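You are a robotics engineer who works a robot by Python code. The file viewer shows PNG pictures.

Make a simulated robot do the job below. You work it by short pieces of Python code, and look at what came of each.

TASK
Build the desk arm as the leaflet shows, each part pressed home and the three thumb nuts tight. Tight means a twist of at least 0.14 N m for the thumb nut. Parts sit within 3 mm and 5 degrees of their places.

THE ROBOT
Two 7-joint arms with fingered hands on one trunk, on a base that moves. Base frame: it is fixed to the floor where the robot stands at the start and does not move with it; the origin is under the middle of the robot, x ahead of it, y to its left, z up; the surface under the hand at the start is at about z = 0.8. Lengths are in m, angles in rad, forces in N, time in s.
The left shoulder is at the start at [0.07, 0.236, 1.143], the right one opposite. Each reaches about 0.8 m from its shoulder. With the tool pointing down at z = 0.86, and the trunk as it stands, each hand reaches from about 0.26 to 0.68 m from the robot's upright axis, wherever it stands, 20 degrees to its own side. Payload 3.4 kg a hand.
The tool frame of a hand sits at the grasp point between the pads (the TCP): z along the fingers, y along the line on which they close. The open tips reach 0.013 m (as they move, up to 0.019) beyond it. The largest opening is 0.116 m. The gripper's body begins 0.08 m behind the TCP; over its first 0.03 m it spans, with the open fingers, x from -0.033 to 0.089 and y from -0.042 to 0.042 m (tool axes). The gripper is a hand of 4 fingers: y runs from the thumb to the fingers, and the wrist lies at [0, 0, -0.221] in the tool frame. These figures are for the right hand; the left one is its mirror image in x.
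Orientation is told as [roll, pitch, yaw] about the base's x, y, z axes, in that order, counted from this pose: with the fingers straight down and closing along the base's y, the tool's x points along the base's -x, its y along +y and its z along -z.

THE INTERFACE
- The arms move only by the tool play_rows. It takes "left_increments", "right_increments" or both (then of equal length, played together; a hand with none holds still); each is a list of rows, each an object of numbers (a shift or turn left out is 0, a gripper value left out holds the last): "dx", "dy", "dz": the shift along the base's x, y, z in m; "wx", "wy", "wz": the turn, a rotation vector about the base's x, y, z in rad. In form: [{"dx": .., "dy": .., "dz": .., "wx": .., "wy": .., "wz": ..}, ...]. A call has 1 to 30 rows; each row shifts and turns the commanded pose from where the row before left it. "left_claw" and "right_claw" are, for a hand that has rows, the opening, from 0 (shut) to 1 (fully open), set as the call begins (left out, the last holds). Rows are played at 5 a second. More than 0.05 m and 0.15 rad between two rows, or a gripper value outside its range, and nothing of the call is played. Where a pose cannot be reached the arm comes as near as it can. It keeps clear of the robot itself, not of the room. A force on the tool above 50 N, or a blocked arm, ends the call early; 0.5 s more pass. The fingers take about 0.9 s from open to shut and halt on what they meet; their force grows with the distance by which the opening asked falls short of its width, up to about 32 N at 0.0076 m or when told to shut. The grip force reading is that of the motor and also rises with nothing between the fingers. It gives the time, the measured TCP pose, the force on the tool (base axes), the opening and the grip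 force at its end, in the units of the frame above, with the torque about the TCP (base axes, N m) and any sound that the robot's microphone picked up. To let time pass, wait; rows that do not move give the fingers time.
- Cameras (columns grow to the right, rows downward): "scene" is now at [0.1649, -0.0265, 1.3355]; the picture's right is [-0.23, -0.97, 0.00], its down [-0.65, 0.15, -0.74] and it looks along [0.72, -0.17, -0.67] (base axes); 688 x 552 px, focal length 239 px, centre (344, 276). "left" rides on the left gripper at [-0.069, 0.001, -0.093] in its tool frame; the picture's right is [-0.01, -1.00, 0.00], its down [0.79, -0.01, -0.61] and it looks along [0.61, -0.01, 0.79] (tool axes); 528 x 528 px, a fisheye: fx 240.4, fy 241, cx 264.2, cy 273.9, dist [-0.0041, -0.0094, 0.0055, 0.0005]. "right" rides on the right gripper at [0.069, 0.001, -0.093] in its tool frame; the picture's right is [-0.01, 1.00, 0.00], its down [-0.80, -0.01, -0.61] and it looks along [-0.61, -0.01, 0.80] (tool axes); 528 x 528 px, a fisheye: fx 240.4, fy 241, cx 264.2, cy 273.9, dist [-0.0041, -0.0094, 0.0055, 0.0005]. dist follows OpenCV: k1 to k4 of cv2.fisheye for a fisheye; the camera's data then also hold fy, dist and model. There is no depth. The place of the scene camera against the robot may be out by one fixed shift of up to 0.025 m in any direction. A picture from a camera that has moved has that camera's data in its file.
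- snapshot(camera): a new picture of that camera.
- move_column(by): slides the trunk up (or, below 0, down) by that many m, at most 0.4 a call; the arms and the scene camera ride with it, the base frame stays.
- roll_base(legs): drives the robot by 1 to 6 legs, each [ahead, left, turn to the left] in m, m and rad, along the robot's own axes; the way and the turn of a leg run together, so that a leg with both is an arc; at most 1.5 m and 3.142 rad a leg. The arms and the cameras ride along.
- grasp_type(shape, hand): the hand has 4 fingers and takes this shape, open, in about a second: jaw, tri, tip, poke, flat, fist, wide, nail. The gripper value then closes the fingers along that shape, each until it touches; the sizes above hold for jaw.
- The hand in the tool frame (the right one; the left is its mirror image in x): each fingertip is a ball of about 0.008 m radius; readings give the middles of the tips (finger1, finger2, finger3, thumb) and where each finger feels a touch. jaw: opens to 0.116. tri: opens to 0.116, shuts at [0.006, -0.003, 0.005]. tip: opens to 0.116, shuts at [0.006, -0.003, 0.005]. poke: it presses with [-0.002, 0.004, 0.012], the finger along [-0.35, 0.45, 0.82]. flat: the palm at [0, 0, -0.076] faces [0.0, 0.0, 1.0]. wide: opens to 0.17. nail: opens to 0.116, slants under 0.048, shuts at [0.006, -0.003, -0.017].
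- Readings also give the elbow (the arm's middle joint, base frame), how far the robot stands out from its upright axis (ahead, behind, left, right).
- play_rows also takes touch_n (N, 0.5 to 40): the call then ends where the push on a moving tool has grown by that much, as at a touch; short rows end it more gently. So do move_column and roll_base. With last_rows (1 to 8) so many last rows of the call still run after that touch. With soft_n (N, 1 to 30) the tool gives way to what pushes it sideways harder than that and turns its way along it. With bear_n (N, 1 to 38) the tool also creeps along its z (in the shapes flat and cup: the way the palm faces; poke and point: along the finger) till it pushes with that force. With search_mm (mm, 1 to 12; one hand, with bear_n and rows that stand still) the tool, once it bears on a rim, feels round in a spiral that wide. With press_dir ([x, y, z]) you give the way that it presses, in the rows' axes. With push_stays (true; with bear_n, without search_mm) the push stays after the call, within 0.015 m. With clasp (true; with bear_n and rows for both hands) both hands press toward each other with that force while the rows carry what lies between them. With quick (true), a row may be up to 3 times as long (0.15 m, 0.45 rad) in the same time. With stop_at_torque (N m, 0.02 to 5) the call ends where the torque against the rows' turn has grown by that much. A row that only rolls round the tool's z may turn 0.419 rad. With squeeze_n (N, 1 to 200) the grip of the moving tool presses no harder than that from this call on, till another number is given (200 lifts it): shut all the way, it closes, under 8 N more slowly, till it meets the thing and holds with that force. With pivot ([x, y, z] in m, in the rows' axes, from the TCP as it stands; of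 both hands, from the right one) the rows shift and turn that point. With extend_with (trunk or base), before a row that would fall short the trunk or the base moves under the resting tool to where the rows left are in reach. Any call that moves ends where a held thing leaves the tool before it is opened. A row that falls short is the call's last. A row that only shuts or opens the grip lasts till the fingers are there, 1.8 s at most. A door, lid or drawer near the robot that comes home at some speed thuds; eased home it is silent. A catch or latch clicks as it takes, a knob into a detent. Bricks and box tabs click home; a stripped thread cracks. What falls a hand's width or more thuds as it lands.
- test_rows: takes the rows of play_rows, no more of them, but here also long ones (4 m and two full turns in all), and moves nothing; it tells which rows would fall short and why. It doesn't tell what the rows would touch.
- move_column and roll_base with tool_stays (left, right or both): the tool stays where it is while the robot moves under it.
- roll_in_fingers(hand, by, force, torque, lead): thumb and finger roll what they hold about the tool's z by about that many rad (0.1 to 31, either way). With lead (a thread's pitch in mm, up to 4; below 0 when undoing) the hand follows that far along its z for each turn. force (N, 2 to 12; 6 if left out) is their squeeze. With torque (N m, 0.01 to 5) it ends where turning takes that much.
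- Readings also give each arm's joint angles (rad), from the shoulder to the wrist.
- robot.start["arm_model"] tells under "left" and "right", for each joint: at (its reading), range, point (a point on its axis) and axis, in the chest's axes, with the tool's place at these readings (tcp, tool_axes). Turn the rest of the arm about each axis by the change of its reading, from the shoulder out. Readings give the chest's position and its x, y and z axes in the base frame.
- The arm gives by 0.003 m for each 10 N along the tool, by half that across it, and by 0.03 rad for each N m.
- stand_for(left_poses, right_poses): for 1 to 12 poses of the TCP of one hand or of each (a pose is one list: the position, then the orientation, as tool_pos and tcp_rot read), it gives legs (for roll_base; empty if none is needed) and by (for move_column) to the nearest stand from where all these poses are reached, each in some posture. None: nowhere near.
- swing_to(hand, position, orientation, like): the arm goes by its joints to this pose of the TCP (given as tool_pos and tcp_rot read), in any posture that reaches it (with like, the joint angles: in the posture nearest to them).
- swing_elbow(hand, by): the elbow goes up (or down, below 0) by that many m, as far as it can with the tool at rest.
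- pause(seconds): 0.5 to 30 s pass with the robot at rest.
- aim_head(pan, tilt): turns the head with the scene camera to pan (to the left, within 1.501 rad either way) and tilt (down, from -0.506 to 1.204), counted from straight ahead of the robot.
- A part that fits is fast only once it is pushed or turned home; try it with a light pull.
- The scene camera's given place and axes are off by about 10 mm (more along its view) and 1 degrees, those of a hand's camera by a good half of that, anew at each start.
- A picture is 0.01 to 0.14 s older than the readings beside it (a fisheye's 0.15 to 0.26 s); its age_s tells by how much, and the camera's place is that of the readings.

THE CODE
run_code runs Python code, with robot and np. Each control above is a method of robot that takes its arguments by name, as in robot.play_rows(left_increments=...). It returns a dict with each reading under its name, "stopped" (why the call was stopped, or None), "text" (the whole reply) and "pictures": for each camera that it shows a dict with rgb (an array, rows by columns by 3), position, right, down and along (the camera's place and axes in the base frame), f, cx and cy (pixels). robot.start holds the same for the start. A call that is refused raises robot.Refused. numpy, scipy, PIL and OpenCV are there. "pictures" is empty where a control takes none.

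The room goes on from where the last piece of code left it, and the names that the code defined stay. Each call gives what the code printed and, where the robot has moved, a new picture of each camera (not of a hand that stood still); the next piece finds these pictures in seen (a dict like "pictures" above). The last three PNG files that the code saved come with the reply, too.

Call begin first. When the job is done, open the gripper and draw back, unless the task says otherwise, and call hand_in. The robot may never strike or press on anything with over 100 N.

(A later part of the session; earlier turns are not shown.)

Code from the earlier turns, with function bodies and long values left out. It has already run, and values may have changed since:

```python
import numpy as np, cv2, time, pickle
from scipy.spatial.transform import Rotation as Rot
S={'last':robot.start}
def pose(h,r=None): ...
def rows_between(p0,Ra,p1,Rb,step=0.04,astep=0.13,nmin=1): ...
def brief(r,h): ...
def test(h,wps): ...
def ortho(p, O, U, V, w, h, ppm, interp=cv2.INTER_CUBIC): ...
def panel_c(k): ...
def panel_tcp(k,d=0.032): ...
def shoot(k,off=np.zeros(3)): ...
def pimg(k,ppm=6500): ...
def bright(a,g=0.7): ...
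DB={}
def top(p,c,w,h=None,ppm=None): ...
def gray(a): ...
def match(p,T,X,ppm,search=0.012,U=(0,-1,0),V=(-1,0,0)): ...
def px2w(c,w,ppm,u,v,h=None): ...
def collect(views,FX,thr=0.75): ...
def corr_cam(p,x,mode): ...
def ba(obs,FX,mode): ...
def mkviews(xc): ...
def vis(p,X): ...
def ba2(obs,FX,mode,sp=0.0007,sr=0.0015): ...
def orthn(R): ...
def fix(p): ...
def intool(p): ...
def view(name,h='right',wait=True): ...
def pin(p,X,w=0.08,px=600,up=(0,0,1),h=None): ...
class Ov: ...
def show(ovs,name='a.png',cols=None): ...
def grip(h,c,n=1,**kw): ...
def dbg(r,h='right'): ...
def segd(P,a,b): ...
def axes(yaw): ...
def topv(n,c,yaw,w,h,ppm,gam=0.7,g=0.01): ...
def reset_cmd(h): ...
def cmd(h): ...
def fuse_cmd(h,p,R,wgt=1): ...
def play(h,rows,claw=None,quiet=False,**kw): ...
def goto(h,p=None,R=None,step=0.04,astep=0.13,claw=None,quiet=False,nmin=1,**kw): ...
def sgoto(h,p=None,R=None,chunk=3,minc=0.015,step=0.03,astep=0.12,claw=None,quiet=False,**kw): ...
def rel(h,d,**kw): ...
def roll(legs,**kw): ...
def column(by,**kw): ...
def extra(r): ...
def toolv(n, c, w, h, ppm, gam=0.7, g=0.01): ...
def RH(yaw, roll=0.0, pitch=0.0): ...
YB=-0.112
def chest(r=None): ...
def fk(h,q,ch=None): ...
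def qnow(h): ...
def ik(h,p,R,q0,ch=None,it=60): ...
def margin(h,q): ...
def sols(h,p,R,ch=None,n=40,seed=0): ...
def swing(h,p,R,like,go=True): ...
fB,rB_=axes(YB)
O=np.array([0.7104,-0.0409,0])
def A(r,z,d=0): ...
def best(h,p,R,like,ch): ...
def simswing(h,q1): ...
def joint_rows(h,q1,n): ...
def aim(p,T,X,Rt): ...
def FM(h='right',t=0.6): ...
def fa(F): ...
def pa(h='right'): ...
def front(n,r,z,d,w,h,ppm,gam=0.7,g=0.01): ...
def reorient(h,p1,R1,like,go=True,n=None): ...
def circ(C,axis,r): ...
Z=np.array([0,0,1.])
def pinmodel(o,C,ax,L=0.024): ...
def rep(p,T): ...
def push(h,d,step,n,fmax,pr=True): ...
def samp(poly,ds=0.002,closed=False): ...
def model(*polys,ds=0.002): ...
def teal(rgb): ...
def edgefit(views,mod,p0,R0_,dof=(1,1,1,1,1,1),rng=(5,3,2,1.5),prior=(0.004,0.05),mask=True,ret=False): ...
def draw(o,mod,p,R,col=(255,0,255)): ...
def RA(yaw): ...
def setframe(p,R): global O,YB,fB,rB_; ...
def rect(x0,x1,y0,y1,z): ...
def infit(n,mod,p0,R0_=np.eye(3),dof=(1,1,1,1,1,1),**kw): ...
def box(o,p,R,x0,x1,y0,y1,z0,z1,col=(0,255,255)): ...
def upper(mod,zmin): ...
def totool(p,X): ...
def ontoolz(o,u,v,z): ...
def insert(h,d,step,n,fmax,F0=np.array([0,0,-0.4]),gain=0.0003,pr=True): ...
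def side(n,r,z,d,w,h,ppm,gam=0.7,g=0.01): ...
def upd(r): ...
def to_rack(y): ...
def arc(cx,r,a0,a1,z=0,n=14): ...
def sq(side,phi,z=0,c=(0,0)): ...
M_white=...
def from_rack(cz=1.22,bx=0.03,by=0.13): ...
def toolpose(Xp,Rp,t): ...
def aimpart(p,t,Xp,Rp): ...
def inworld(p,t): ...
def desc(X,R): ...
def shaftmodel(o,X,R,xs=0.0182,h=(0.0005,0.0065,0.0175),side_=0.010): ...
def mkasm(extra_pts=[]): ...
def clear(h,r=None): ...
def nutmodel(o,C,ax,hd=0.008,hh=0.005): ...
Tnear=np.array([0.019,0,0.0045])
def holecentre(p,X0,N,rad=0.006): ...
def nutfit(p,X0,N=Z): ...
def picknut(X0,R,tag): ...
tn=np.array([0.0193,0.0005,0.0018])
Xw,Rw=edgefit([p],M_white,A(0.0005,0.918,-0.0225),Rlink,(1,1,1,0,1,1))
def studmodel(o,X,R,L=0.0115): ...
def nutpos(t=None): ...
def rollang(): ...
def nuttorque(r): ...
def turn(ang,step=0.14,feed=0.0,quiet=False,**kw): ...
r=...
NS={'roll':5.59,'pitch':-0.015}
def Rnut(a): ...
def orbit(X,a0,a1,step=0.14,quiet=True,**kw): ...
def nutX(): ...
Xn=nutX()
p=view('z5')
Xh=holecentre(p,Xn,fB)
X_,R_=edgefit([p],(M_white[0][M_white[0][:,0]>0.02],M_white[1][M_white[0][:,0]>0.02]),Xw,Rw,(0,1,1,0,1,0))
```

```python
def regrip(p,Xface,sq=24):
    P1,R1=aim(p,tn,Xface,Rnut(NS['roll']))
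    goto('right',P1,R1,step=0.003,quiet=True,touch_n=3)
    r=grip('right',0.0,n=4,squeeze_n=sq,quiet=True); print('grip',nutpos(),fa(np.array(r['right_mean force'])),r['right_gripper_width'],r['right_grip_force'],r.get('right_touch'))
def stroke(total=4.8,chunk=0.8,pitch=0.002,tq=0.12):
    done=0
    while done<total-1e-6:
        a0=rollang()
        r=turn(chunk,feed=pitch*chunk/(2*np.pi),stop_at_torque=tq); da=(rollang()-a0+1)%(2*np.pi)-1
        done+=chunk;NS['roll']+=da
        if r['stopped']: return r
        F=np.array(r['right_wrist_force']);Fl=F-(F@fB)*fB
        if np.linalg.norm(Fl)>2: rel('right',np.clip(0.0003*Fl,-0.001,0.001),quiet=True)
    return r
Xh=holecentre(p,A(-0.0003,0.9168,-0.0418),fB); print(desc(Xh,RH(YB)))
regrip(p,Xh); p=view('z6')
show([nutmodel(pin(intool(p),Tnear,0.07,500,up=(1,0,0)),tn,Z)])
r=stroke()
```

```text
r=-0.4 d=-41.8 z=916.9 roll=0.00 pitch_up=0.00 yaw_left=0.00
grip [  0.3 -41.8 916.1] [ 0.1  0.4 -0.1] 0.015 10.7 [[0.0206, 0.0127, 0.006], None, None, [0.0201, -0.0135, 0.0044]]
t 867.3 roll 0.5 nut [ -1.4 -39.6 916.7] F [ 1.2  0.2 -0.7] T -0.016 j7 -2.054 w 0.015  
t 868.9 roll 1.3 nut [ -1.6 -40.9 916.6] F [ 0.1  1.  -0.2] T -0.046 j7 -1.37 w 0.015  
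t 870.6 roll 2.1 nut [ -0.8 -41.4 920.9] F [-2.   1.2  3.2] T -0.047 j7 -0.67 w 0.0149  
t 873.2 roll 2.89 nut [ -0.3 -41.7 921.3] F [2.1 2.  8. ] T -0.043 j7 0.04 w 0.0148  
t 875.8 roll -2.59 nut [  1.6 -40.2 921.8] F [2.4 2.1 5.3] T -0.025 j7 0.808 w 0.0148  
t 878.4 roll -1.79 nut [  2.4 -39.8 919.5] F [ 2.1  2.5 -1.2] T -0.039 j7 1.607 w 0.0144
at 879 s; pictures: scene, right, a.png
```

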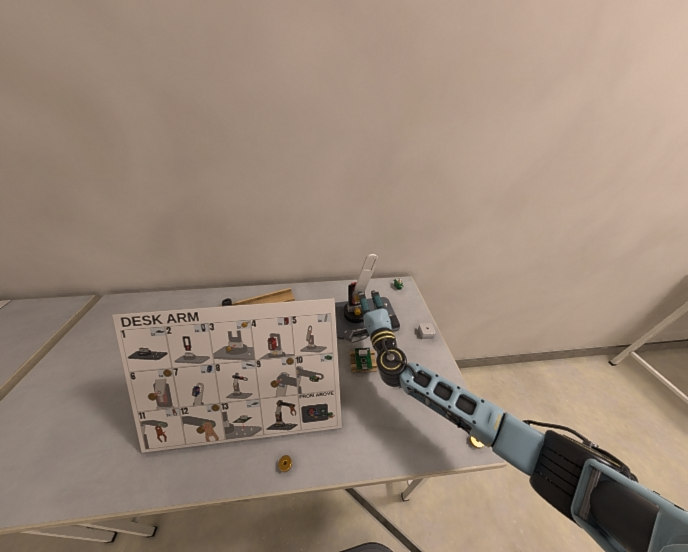

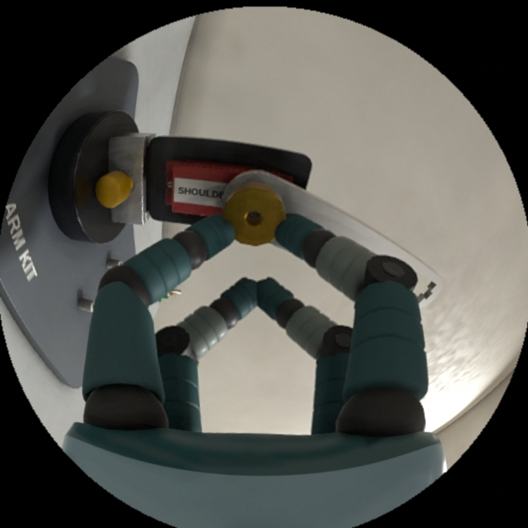

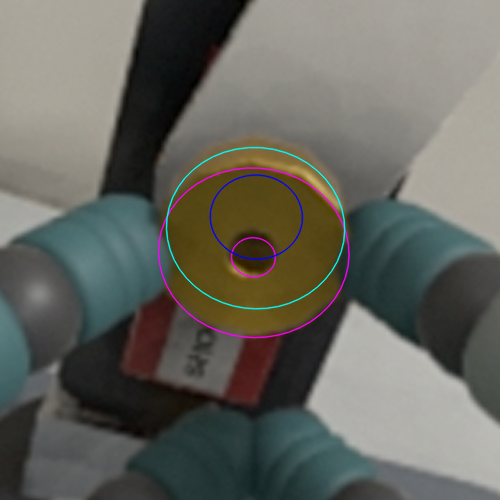

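```python
import inspect
print(S['last']['text'])
F=FM();print(F)
print(nutpos(),rollang(),NS)
p=view('nn13')
show([pin(intool(p),tn,0.07,600,up=(1,0,0))])
```

```text
time: 879.2
left_tool_pos: [0.362, 0.5376, 1.2841]
left_tcp_rot: [0.003, 0.094, 0.607]
left_wrist_force: [-0.3, -0.1, -0.5]
left_moment: [-0.04, 0.02, -0.03]
left_gripper_width: 0.116
left_grip_force: 0.0
left_shape: jaw
left_fingertips: [[-0.0186, 0.0662, 0.0044], [0.0187, 0.0662, 0.0049], [0.0186, -0.0665, 0.0046], [-0.0189, -0.0663, 0.0051]]
left_joint angles: [2.958, 0.948, -2.55, 1.429, -0.895, 2.014, -0.717]
left_elbow: [0.1012, 0.5838, 1.3796]
right_tool_pos: [0.6365, -0.0576, 0.9231]
right_tcp_rot: [1.586, -0.216, -1.614]
right_wrist_force: [2.2, -1.8, -0.5]
right_moment: [-0.06, -0.01, -0.09]
right_gripper_width: 0.0143
right_grip_force: 23.9
right_shape: tip
right_fingertips: [[0.0181, 0.0149, 0.0037], [-0.0194, 0.0044, 0.0034], [-0.019, -0.0056, 0.0041], [0.0195, -0.0172, 0.0036]]
right_touch: [[0.0208, 0.0115, 0.0033], -, -, [0.0207, -0.0123, 0.0028]]
right_joint angles: [0.393, 0.504, -0.82, 1.468, -1.148, -0.7, 1.611]
right_elbow: [0.169, -0.2115, 0.9897]
right joints allow a turn about the tool's z of: [1.745, -5.411]
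trunk travel left (down, up): [-0.718, 0.222]
robot x, y, heading: [-0.0202, 0.1339, 0.008]
stands out: [0.672, 0.263, 0.522, 0.427]
chest position: [-0.0183, 0.1338, 1.2127]
chest axes: [[1.0, 0.0067, -0.0028], [-0.0067, 1.0, -0.0004], [0.0028, 0.0004, 1.0]]
head pan, tilt: [-0.199, 0.702]
stops so far: 1
[ 2.19 -1.81 -0.03]
[  2.7 -40.  919.5] -1.7868026801120598 {'roll': 4.496862927805205, 'pitch': -0.015}
at 880 s; pictures: scene, a.png
```

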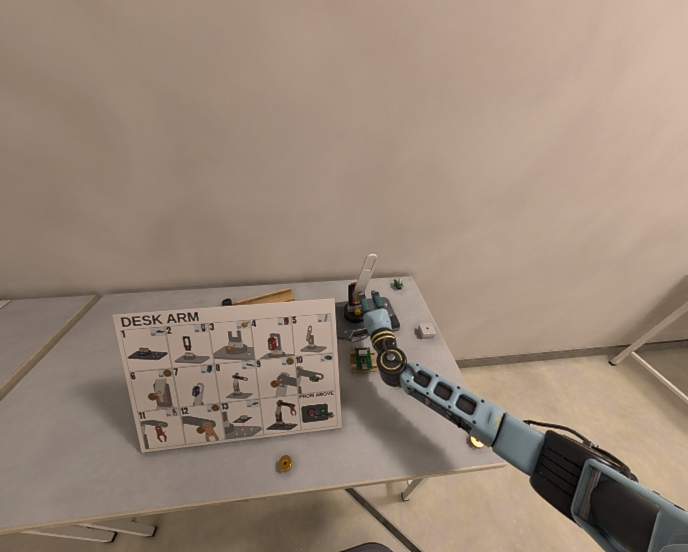

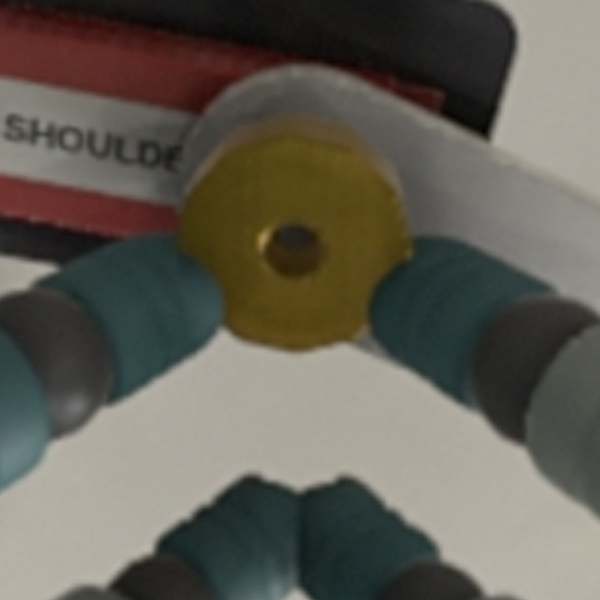

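```python
r=grip('right',0.36,n=3)
print(fa(FM()))
reset_cmd('right')
rel('right',-0.014*fB,step=0.005)
p=view('nn14')
Xn=nutfit(p,A(0,0.9168,-0.040),-fB);d=Xn-O;print(d@rB_,d@fB,d[2], totool(p,Xn))
o=nutmodel(pin(p,Xn,0.07,600,up=p['fR'][:,0]),Xn,fB)
r=orbit(A(-0.0003,0.9168,-0.054),NS['roll'],-0.3)
print(brief(r,'right'),qnow('right'))
p=view('nn15')
Xn2=nutfit(p,A(0,0.9168,-0.040),-fB);d=Xn2-O;print(d@rB_,d@fB,d[2], totool(p,Xn2))
show([o,nutmodel(pin(p,Xn2,0.07,600,up=p['fR'][:,0]),Xn2,fB)])
```

```text
t=881.8 right p=[0.634, -0.0565, 0.9235] rpy=[1.586, -0.218, -1.611] F=[0.2, 0.2, -0.6] M=[0.02, -0.01, -0.04] w=0.0428 g=0.0 stop=None left_mean force: [-0.2, -0.02, 0.28] | right_mean force: [0.7, -0.5, -0.33] | right zturn: [1.745, -5.411]
[-0.1 -0.3 -0.1]
t=883.8 right p=[0.622, -0.0554, 0.9237] rpy=[1.586, -0.218, -1.611] F=[-0.1, 0.1, -1.3] M=[0.01, 0.03, 0.01] w=0.0428 g=0.1 stop=None right zturn: [1.745, -5.411]
fit dx [-0.3   0.59  0.  ] mm rot [0. 0. 0.] deg n 28 / 28 med px 0.23
0.0008981443977237878 -0.040000000000000105 0.9166778700536296 [ 0.0209 -0.0017  0.0167]
t=892.5 right p=[0.6244, -0.0414, 0.8976] rpy=[1.617, 1.27, -1.562] F=[0.5, 0.3, 0.0] M=[-0.03, 0.01, -0.02] w=0.0428 g=0.1 stop=None [ 0.995  0.597 -1.803  1.419 -0.775 -1.162 -2.784]
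fit dx [0.07 0.69 0.  ] mm rot [0. 0. 0.] deg n 27 / 28 med px 0.33
0.0006055742207888541 -0.03999999999999992 0.915979004376132 [0.0188 0.0009 0.016 ]
at 893 s; pictures: scene, right, a.png
```

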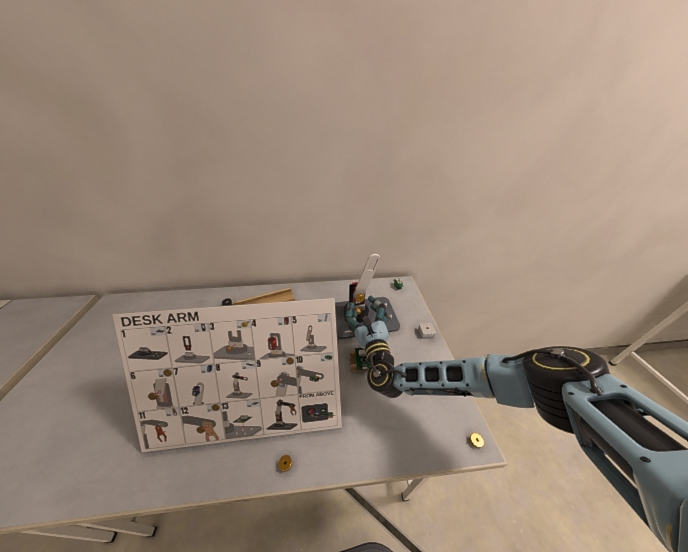

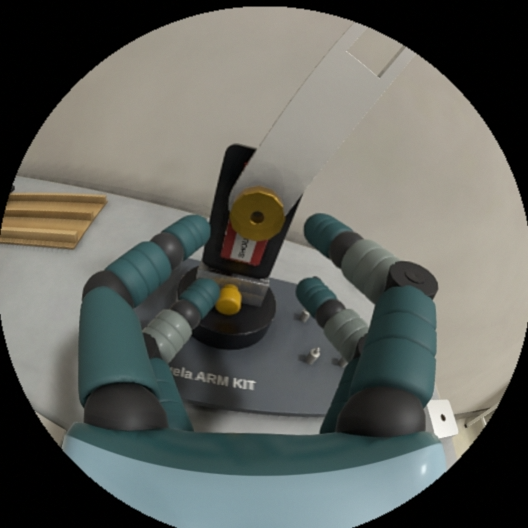

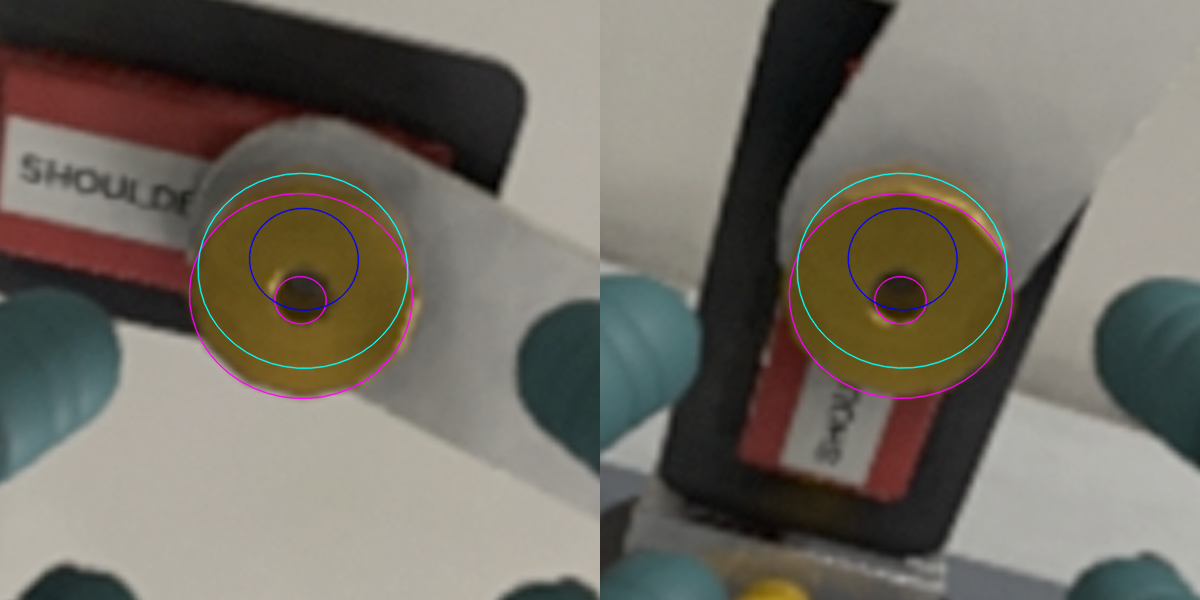

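```python
def wrench(n=4):
    Fs=[];Ms=[]
    for i in range(n):
        r=upd(robot.pause(seconds=0.5));Fs.append(r['right_mean force']);Ms.append(r['right_moment'])
    return np.mean(Fs,0),np.mean(Ms,0)
def nutT(F,M):
    R=pose('right')[1];return float((M-np.cross(R@tn,F))@R[:,2])
def stroke2(total=4.8,chunk=0.4,pitch=0.0022,tq=0.10,tmax=0.12,gain=0.0003):
    done=0;lat=np.zeros(3)
    while done<total-1e-6:
        a0=rollang();p,R=cmd('right');ax=R[:,2];n=max(1,int(np.ceil(chunk/0.1)))
        rows=[dict(zip(['dx','dy','dz','wx','wy','wz'],map(float,np.r_[(ax*pitch*chunk/(2*np.pi)+lat)/n,ax*chunk/n]))) for i in range(n)]+[{}]*3
        r=play('right',rows,quiet=True,pivot=[float(x) for x in R@tn],stop_at_torque=tq)
        da=(rollang()-a0+1)%(2*np.pi)-1;NS['roll']+=da;done+=chunk
        F=np.array(r.get('right_mean force',r['right_wrist_force']))-[0,0,-0.3];T=nutT(F,np.array(r['right_moment']));R=pose('right')[1]
        tch=[t for t in r.get('right_touch',[]) if t is not None and not isinstance(t,str)] if not isinstance(r.get('right_touch'),str) else r.get('right_touch')
        print('roll %.2f'%NS['roll'],nutpos(),'Ft',np.round(R.T@F,1),'T %.3f'%T,'w',r['right_gripper_width'],tch,r['stopped'] or '', 'REACH' if 'out of reach' in r['text'] else '')
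        if r['stopped'] or -T>tmax or 'out of reach' in r['text']: return r
        Fl=F-(F@ax)*ax;lat=np.clip(gain*Fl,-0.001,0.001)*(np.linalg.norm(Fl)>0.7)
    return r
print(wrench())
p=DB['nn15']
Xf=A(0.0002,0.9166,-0.041)
Xf=nutfit(p,Xf,-fB);print(totool(p,Xf))
tn=np.array([0.0190,0.0003,0.0018])
P1,R1=aim(p,tn,Xf,Rnut(NS['roll']))
goto('right',P1,R1,step=0.003,touch_n=3)
p=view('nn16');X=nutfit(p,Xf,-fB);print(totool(p,X))
show([pin(intool(DB[k]),tn,0.07,600,up=(1,0,0)) for k in ['nn16','nn13']]+[pin(intool(DB['nn9']),tn,0.07,600,up=(1,0,0))])
```

```text
(array([-0.0325,  0.0725,  0.02  ]), array([ 0.0025, -0.0025, -0.0025]))
fit dx [0.07 0.52 0.  ] mm rot [0. 0. 0.] deg n 28 / 28 med px 0.22
[0.0194 0.0009 0.015 ]
t=896.4 right p=[0.6365, -0.0403, 0.8988] rpy=[1.62, 1.273, -1.558] F=[-0.5, -0.3, -0.9] M=[0.0, -0.02, 0.0] w=0.0428 g=0.1 stop=None right zturn: [6.109, -0.524]
fit dx [0.1  0.62 0.  ] mm rot [0. 0. 0.] deg n 28 / 28 med px 0.27
[0.0188 0.0005 0.0018]
at 897 s; pictures: scene, right, a.png
```

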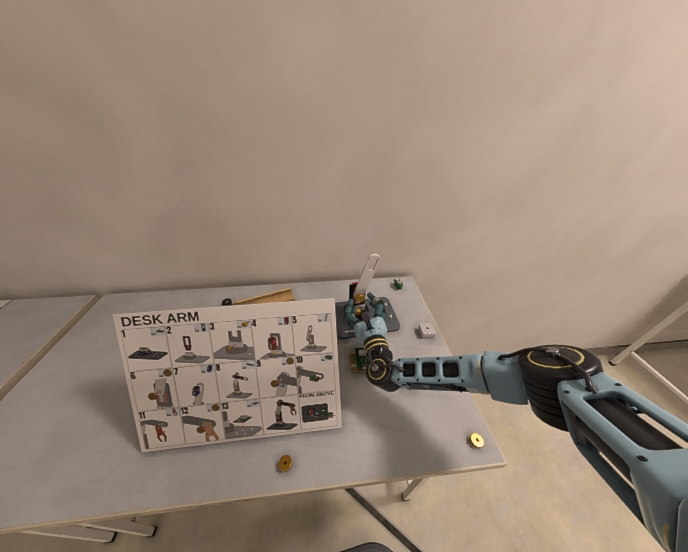

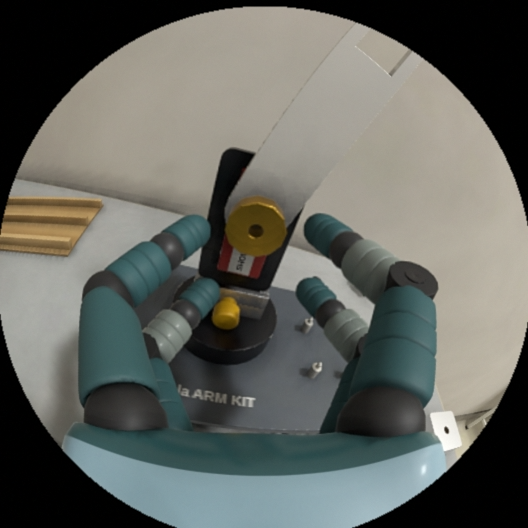

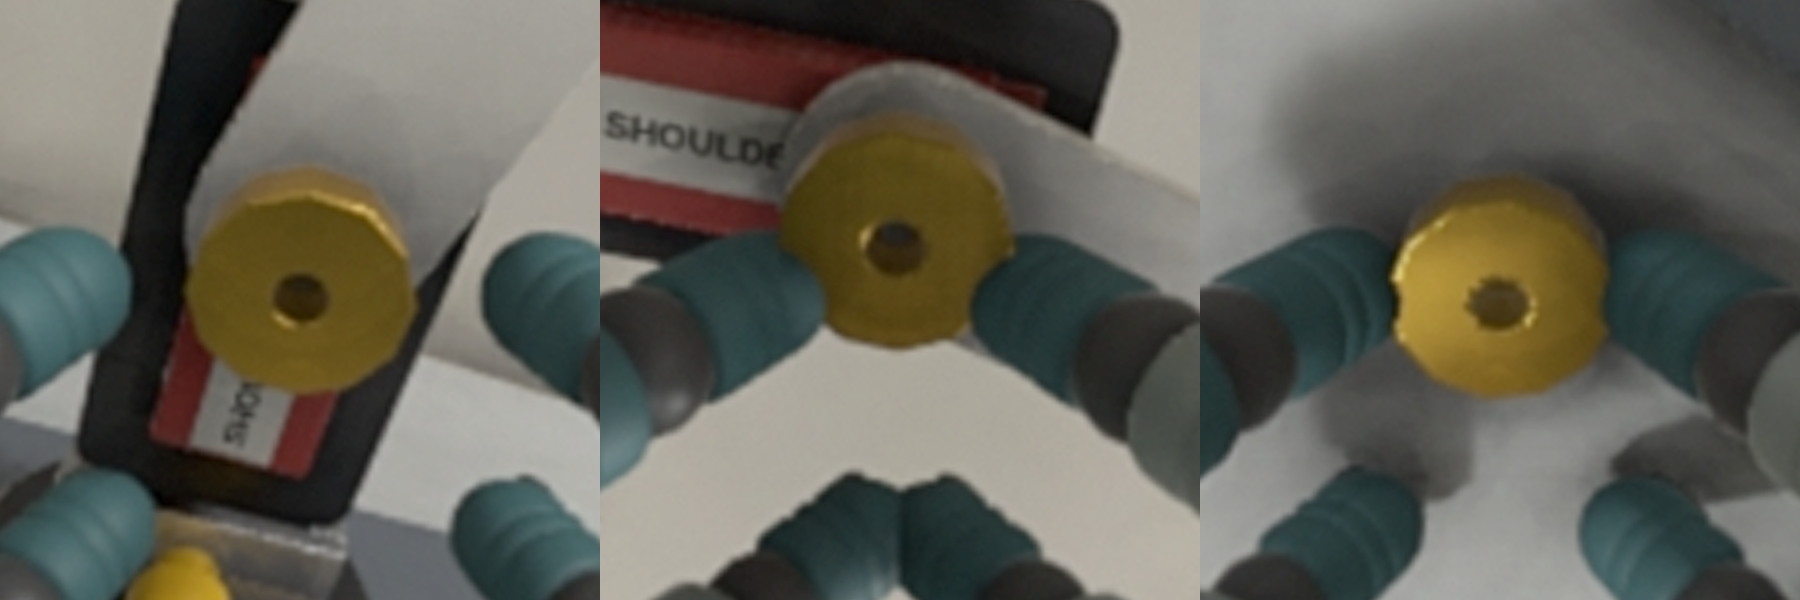

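```python
r=grip('right',0.0,n=4,squeeze_n=26); print(r['right_fingertips'],r.get('right_touch'))
p=view('nn17');print(nutpos(),wrench(2))
show([pin(intool(DB[k]),tn,0.07,600,up=(1,0,0)) for k in ['nn17','nn9','nn12']])
```

```text
t=899.1 right p=[0.6363, -0.0402, 0.8988] rpy=[1.618, 1.273, -1.561] F=[-0.5, -0.6, 0.5] M=[0.01, 0.03, -0.03] w=0.019 g=0.1 stop=None left_mean force: [-0.29, 0.02, 0.02] | right_mean force: [-0.1, -0.09, -0.08] | right_touch: [[0.018, 0.014, 0.004], -, -, -] | right zturn: [6.109, -0.524]
[[0.0191, 0.0205, 0.0039], [-0.019, 0.0063, 0.0052], [-0.0194, -0.007, 0.0046], [0.0194, -0.0225, 0.0034]] [[0.018, 0.014, 0.004], None, None, None]
[ -1.  -40.7 917.1] (array([ 1.16, -0.29,  0.15]), array([-0.03 ,  0.02 , -0.015]))
at 901 s; pictures: scene, right, a.png
```

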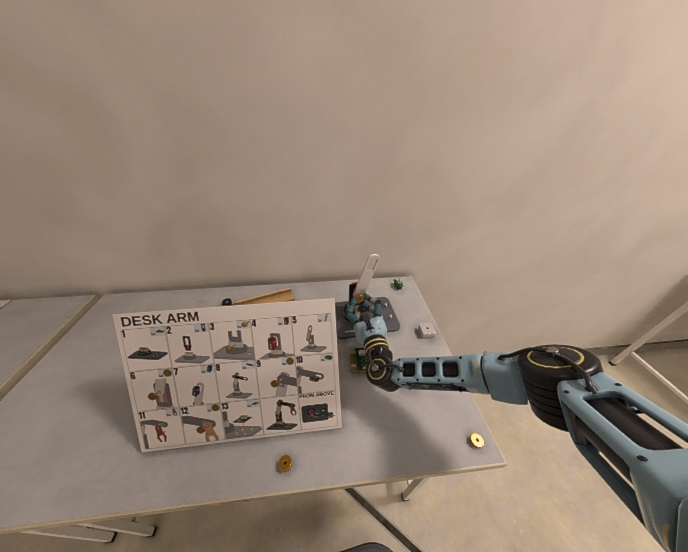

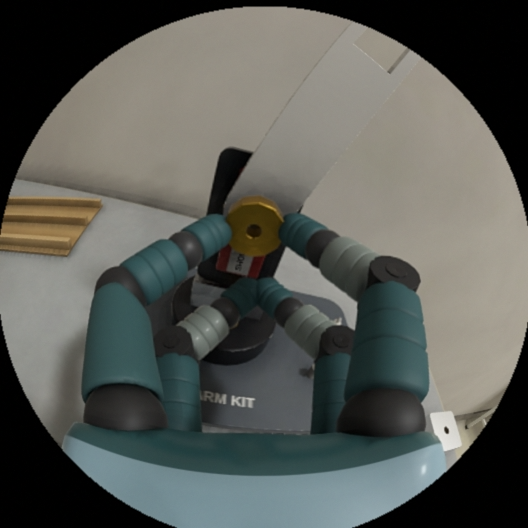

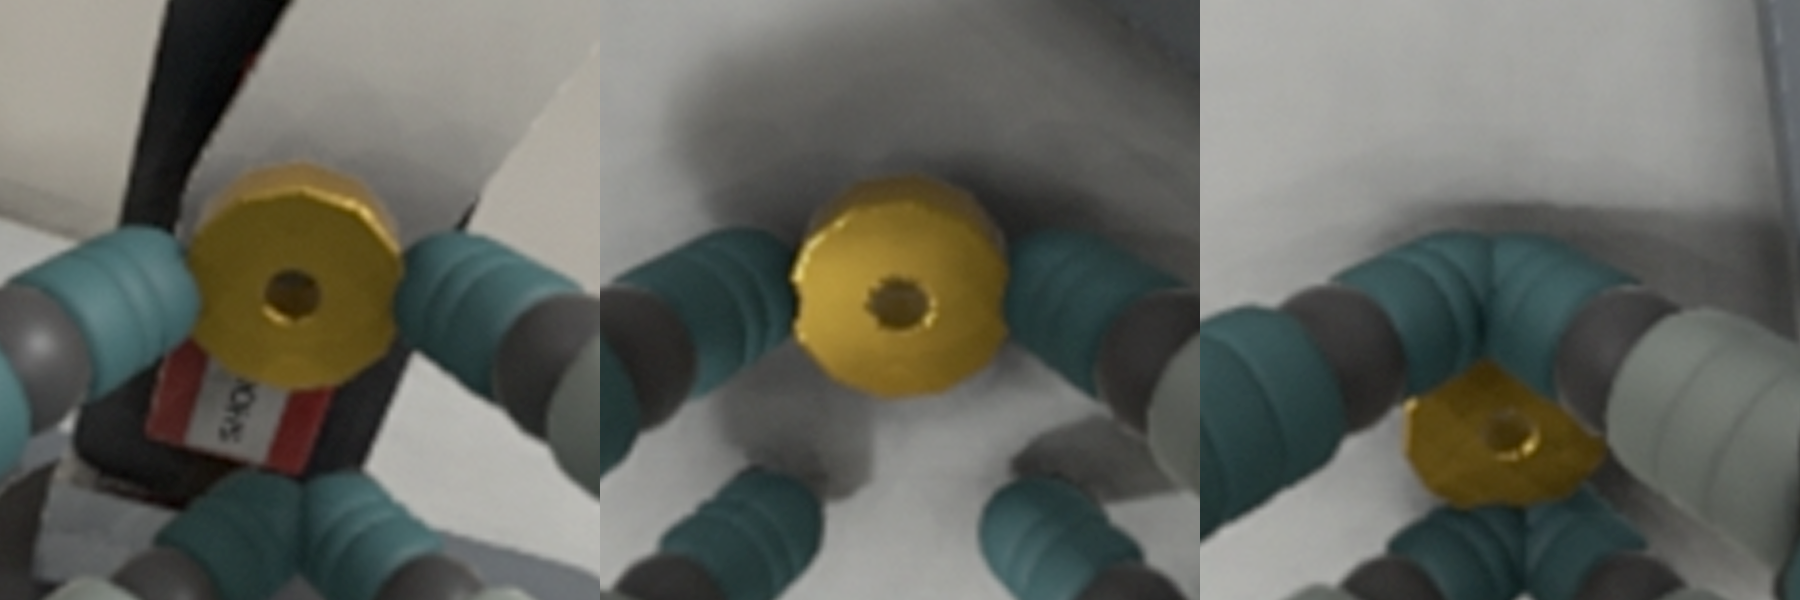

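```python
r=S['last'];print(r['right_fingertips'],r.get('right_touch'),r['right_grip_force'],r['right_gripper_width'])
grip('right',0.30,n=3,quiet=True)
rel('right',0.002*fB-0.0003*rB_,quiet=True)
r=grip('right',0.0,n=7,squeeze_n=26); print(r['right_fingertips'],r.get('right_touch'))
p=view('nn18');print(nutpos(),wrench(2))
show([pin(intool(DB[k]),tn,0.07,600,up=(1,0,0)) for k in ['nn18','nn9']])
```

```text
[[0.0192, 0.0171, 0.0044], [-0.0187, 0.0037, 0.0035], [-0.0185, -0.0046, 0.0046], [0.0185, -0.018, 0.0026]] [[0.0178, 0.0113, 0.004], None, None, [0.0193, -0.0138, 0.003]] 26.1 0.016
t=905.0 right p=[0.6393, -0.04, 0.8989] rpy=[1.616, 1.27, -1.563] F=[1.8, 0.6, -1.2] M=[-0.05, 0.01, -0.08] w=0.0146 g=25.6 stop=None left_mean force: [0.13, -0.07, 0.14] | right_mean force: [0.04, 0.13, 0.03] | right_touch: [[0.0182, 0.0131, 0.0039], -, -, [0.0185, -0.0125, 0.0022]] | right zturn: [6.109, -0.524]
[[0.019, 0.018, 0.0042], [-0.0188, 0.0047, 0.0039], [-0.0193, -0.0044, 0.0045], [0.0193, -0.0166, 0.0026]] [[0.0182, 0.0131, 0.0039], None, None, [0.0185, -0.0125, 0.0022]]
[ -1.5 -38.2 917.1] (array([ 1.87 ,  0.315, -0.01 ]), array([-0.05,  0.01, -0.06]))
at 906 s; pictures: scene, a.png
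```

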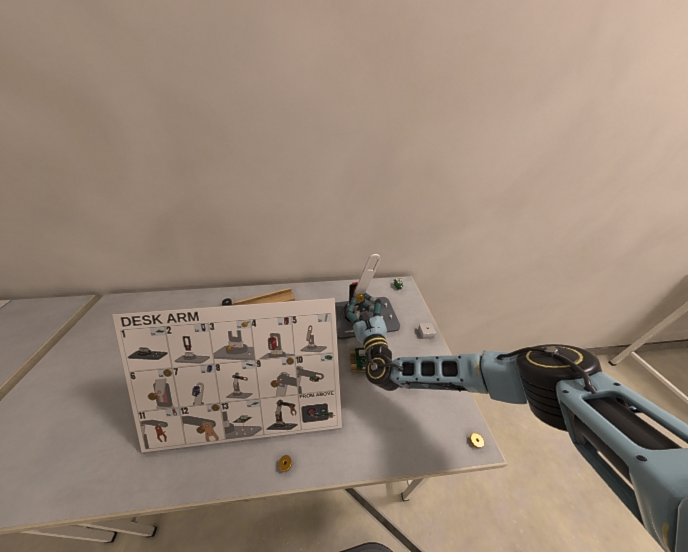

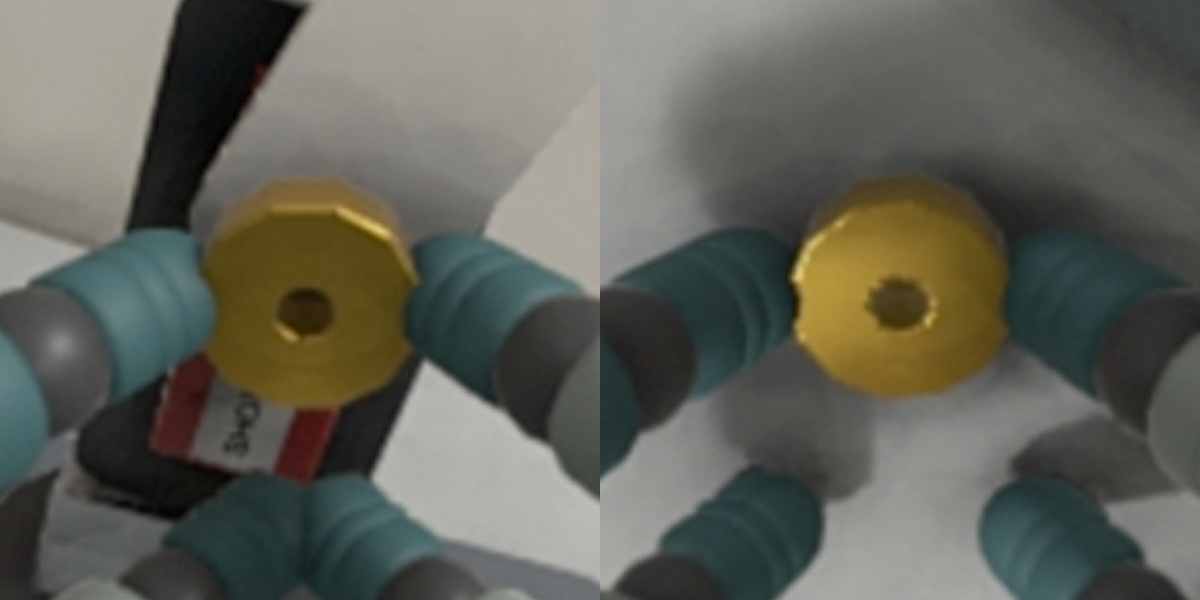

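```python
def stroke2(total=4.8,chunk=0.4,pitch=0.002,tq=0.10,tmax=0.12,gain=0.0003,fax=-0.2):
    done=0;lat=np.zeros(3)
    while done<total-1e-6:
        a0=rollang();p,R=cmd('right');ax=R[:,2];n=max(1,int(np.ceil(chunk/0.1)))
        rows=[dict(zip(['dx','dy','dz','wx','wy','wz'],map(float,np.r_[(ax*pitch*chunk/(2*np.pi)+lat)/n,ax*chunk/n]))) for i in range(n)]+[{}]*3
        r=play('right',rows,quiet=True,pivot=[float(x) for x in R@tn],stop_at_torque=tq)
        da=(rollang()-a0+1)%(2*np.pi)-1;NS['roll']+=da;done+=chunk
        F=np.array(r.get('right_mean force',r['right_wrist_force']));T=nutT(F,np.array(r['right_moment']));R=pose('right')[1]
        tch=[np.round(np.array(t)*1000,1).tolist() for t in r.get('right_touch',[]) if t is not None]
        print('roll %.2f'%NS['roll'],nutpos(),'Ft',np.round(R.T@F,1),'T %.3f'%T,'w',r['right_gripper_width'],tch,r['stopped'] or '', 'REACH' if 'out of reach' in r['text'] else '')
        if r['stopped'] or -T>tmax or 'out of reach' in r['text']: return r
        Fl=F-(F@ax)*ax;lat=np.clip(gain*Fl,-0.001,0.001)*(np.linalg.norm(Fl)>0.7)+ax*np.clip(gain*(F@ax-fax),-0.0005,0.0007)*(abs(F@ax-fax)>0.5)
    return r
tn=np.array([0.0188,0.0005,0.0008])
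rel('right',0.001*fB,quiet=True)
r=stroke2(2.4)
p=view('nn19');show([pin(intool(DB[k]),tn,0.07,600,up=(1,0,0)) for k in ['nn18','nn19']])
```

```text
roll 0.10 [ -0.2 -40.1 917. ] Ft [ 0.3 -0.4  0. ] T -0.005 w 0.0146 [[17.4, 13.3, 3.5], [19.2, -11.3, 3.3]]  
roll 0.50 [  1.  -39.4 917.8] Ft [ 0.5 -0.8 -0. ] T -0.034 w 0.0146 [[18.7, 12.6, 4.3], [18.3, -12.0, 3.1]]  
roll 0.90 [ -1.8 -39.2 916.5] Ft [-0.  -0.5  0.1] T -0.050 w 0.0146 [[18.2, 13.2, 3.9], [19.0, -12.4, 2.8]]  
roll 1.31 [ -0.7 -38.9 916.5] Ft [0.6 0.7 0.7] T -0.043 w 0.0146 [[17.8, 13.6, 4.0], [19.6, -11.1, 3.0]]  
roll 1.70 [  0.3 -39.1 917.8] Ft [ 0.1 -0.3 -0.2] T 0.006 w 0.0146 [[17.8, 13.4, 3.5], [18.1, -12.4, 3.2]]  
roll 2.10 [  0.8 -37.7 916.1] Ft [-0.4 -0.4  0.1] T -0.044 w 0.0146 [[17.8, 13.4, 3.6], [18.6, -12.4, 3.1]]
at 916 s; pictures: scene, right, a.png
```

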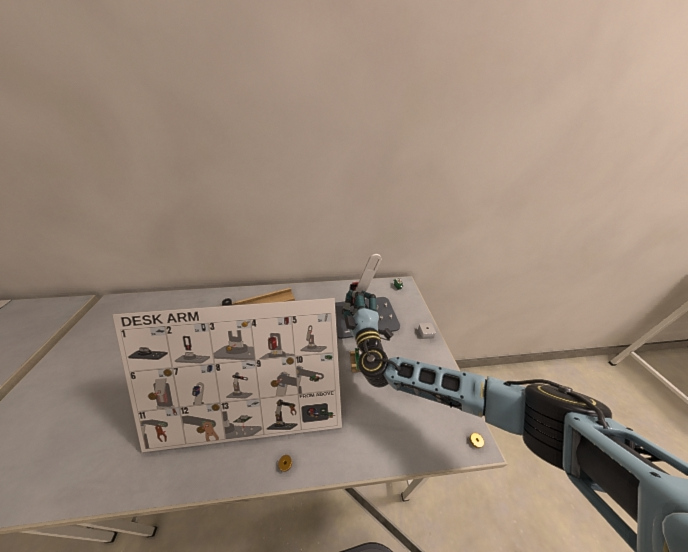

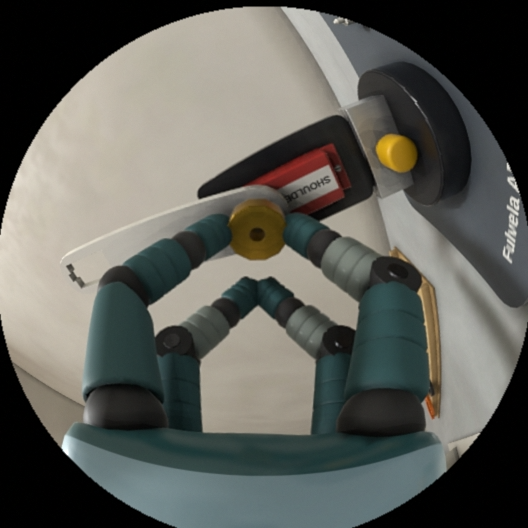

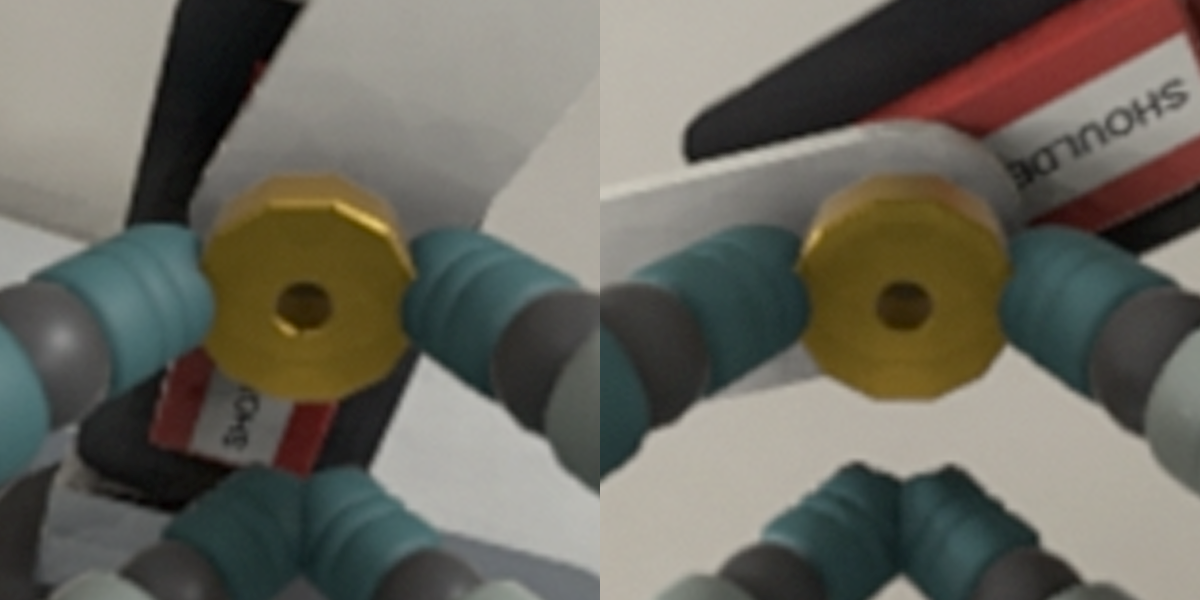

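```python
r=stroke2(2.4)
p=view('nn20');show([pin(intool(DB[k]),tn,0.07,600,up=(1,0,0)) for k in ['nn19','nn20']]);print(qnow('right'))
```

```text
roll 2.51 [ -0.  -38.4 917.3] Ft [-0.8 -0.3 -0.3] T -0.024 w 0.0146 [[18.2, 13.0, 3.7], [18.4, -12.0, 2.5]]  
roll 2.90 [  0.1 -39.  916.6] Ft [ 1.  -0.3  0.3] T -0.036 w 0.0146 [[17.4, 12.6, 4.3], [18.7, -11.9, 3.3]]  
roll 3.30 [  0.4 -38.7 917. ] Ft [-0.9  0.   0.3] T -0.051 w 0.0146 [[17.5, 12.9, 3.9], [19.1, -12.5, 2.7]]  
roll 3.71 [ -0.3 -38.3 918.7] Ft [-0.6  0.6 -0.5] T -0.021 w 0.0146 [[18.1, 12.9, 4.4], [19.1, -12.6, 3.0]]  
roll 4.10 [  0.2 -39.2 918.6] Ft [ 0.  -0.3  0.5] T -0.005 w 0.0147 [[17.8, 13.7, 2.5], [18.6, -12.3, 3.0]]  
roll 4.50 [ -0.2 -38.5 918.3] Ft [ 0. -0. -0.] T -0.041 w 0.0147 [[17.9, 13.4, 4.0], [18.4, -13.2, 3.4]]  
[ 0.396  0.48  -0.813  1.438 -1.173 -0.691  1.623]
at 927 s; pictures: scene, right, a.png
```

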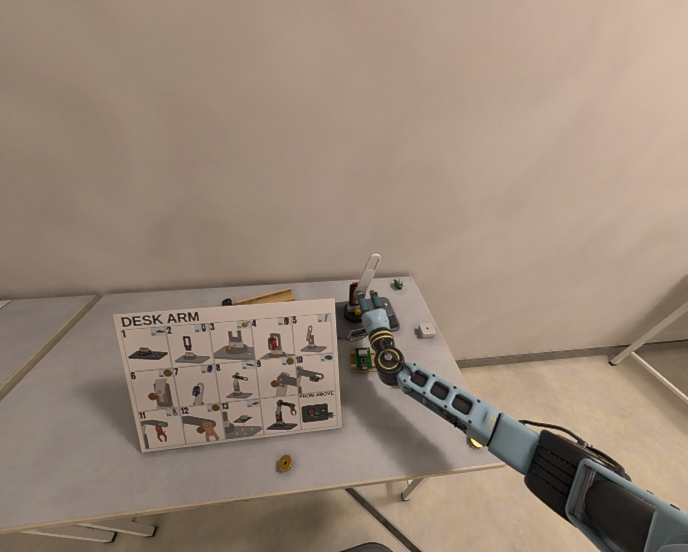

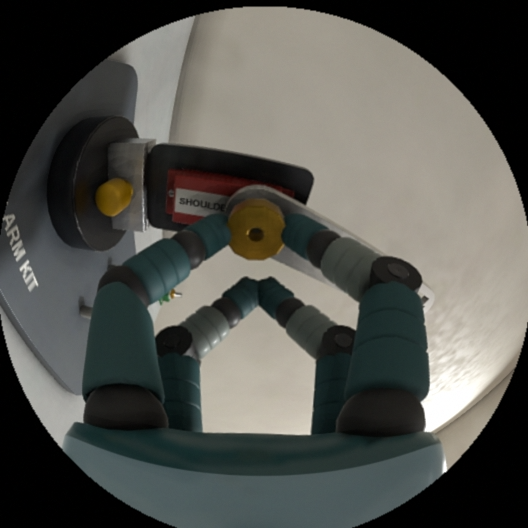

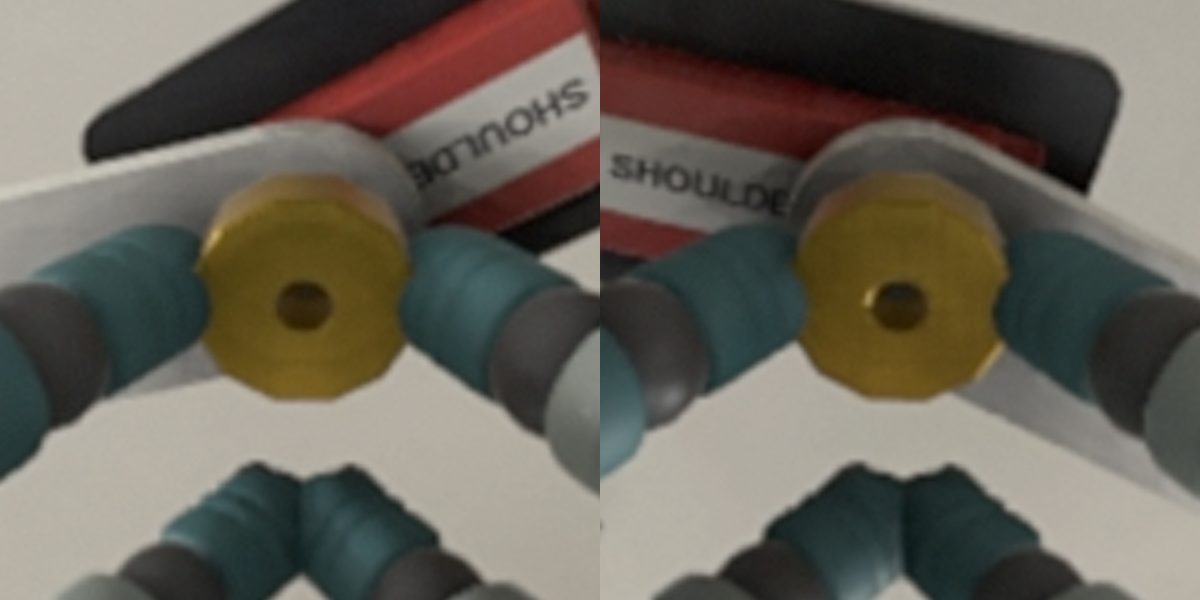

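```python
def recycle(a0=-0.3,tag='rc',sq=26,back=0.003,dz=0.0):
    Xc=cmd('right')[0]+cmd('right')[1]@tn
    grip('right',0.32,n=3,quiet=True)
    rel('right',-back*fB,quiet=True)
    orbit(Xc-back*fB,NS['roll'],a0)
    rel('right',(back+dz)*fB,quiet=True,touch_n=3)
    for it in range(3):
        p=view(tag+'a');q=intool(p);X=nutfit(q,tn,[0,0,-1]);e=X-tn;print('err',np.round(e*1000,2))
        if np.linalg.norm(e[:2])<0.0005: break
        rel('right',p['fR']@[e[0],e[1],0],quiet=True)
    r=grip('right',0.0,n=7,squeeze_n=sq,quiet=True); print('grip',nutpos(),fa(np.array(r['right_mean force'])),r['right_gripper_width'],r['right_grip_force'],r.get('right_touch'))
    return view(tag+'b')
for k in ['nn18','nn19','nn20']: print(nutfit(intool(DB[k]),tn,[0,0,-1]))
p=recycle(tag='rc1')
show([pin(intool(DB[k]),tn,0.07,600,up=(1,0,0)) for k in ['nn18','rc1a','rc1b']])
```

```text
fit dx [-0.83  0.44  0.  ] mm rot [0. 0. 0.] deg n 18 / 29 med px 0.18
[0.0172 0.0011 0.0008]
fit dx [-0.72  0.54  0.  ] mm rot [0. 0. 0.] deg n 18 / 29 med px 0.15
[0.0172 0.0008 0.0008]
fit dx [-0.36  0.71  0.  ] mm rot [0. 0. 0.] deg n 18 / 29 med px 0.22
[0.0173 0.     0.0008]
fit dx [-1.25 -0.03  0.  ] mm rot [0. 0. 0.] deg n 24 / 29 med px 0.31
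err [-3.12 -0.24  0.  ]
fit dx [-1.21  0.1   0.  ] mm rot [0. 0. 0.] deg n 23 / 28 med px 0.34
err [ 0.87 -0.51  0.  ]
fit dx [-1.15  0.13  0.  ] mm rot [0. 0. 0.] deg n 25 / 29 med px 0.26
err [0.2  0.27 0.  ]
grip [ -0.4 -36.8 914.4] [-0.5  0.6 -0. ] 0.0143 25.8 [[0.0215, 0.0187, 0.01], None, None, [0.0188, -0.0118, 0.0036]]
at 944 s; pictures: scene, right, a.png
```

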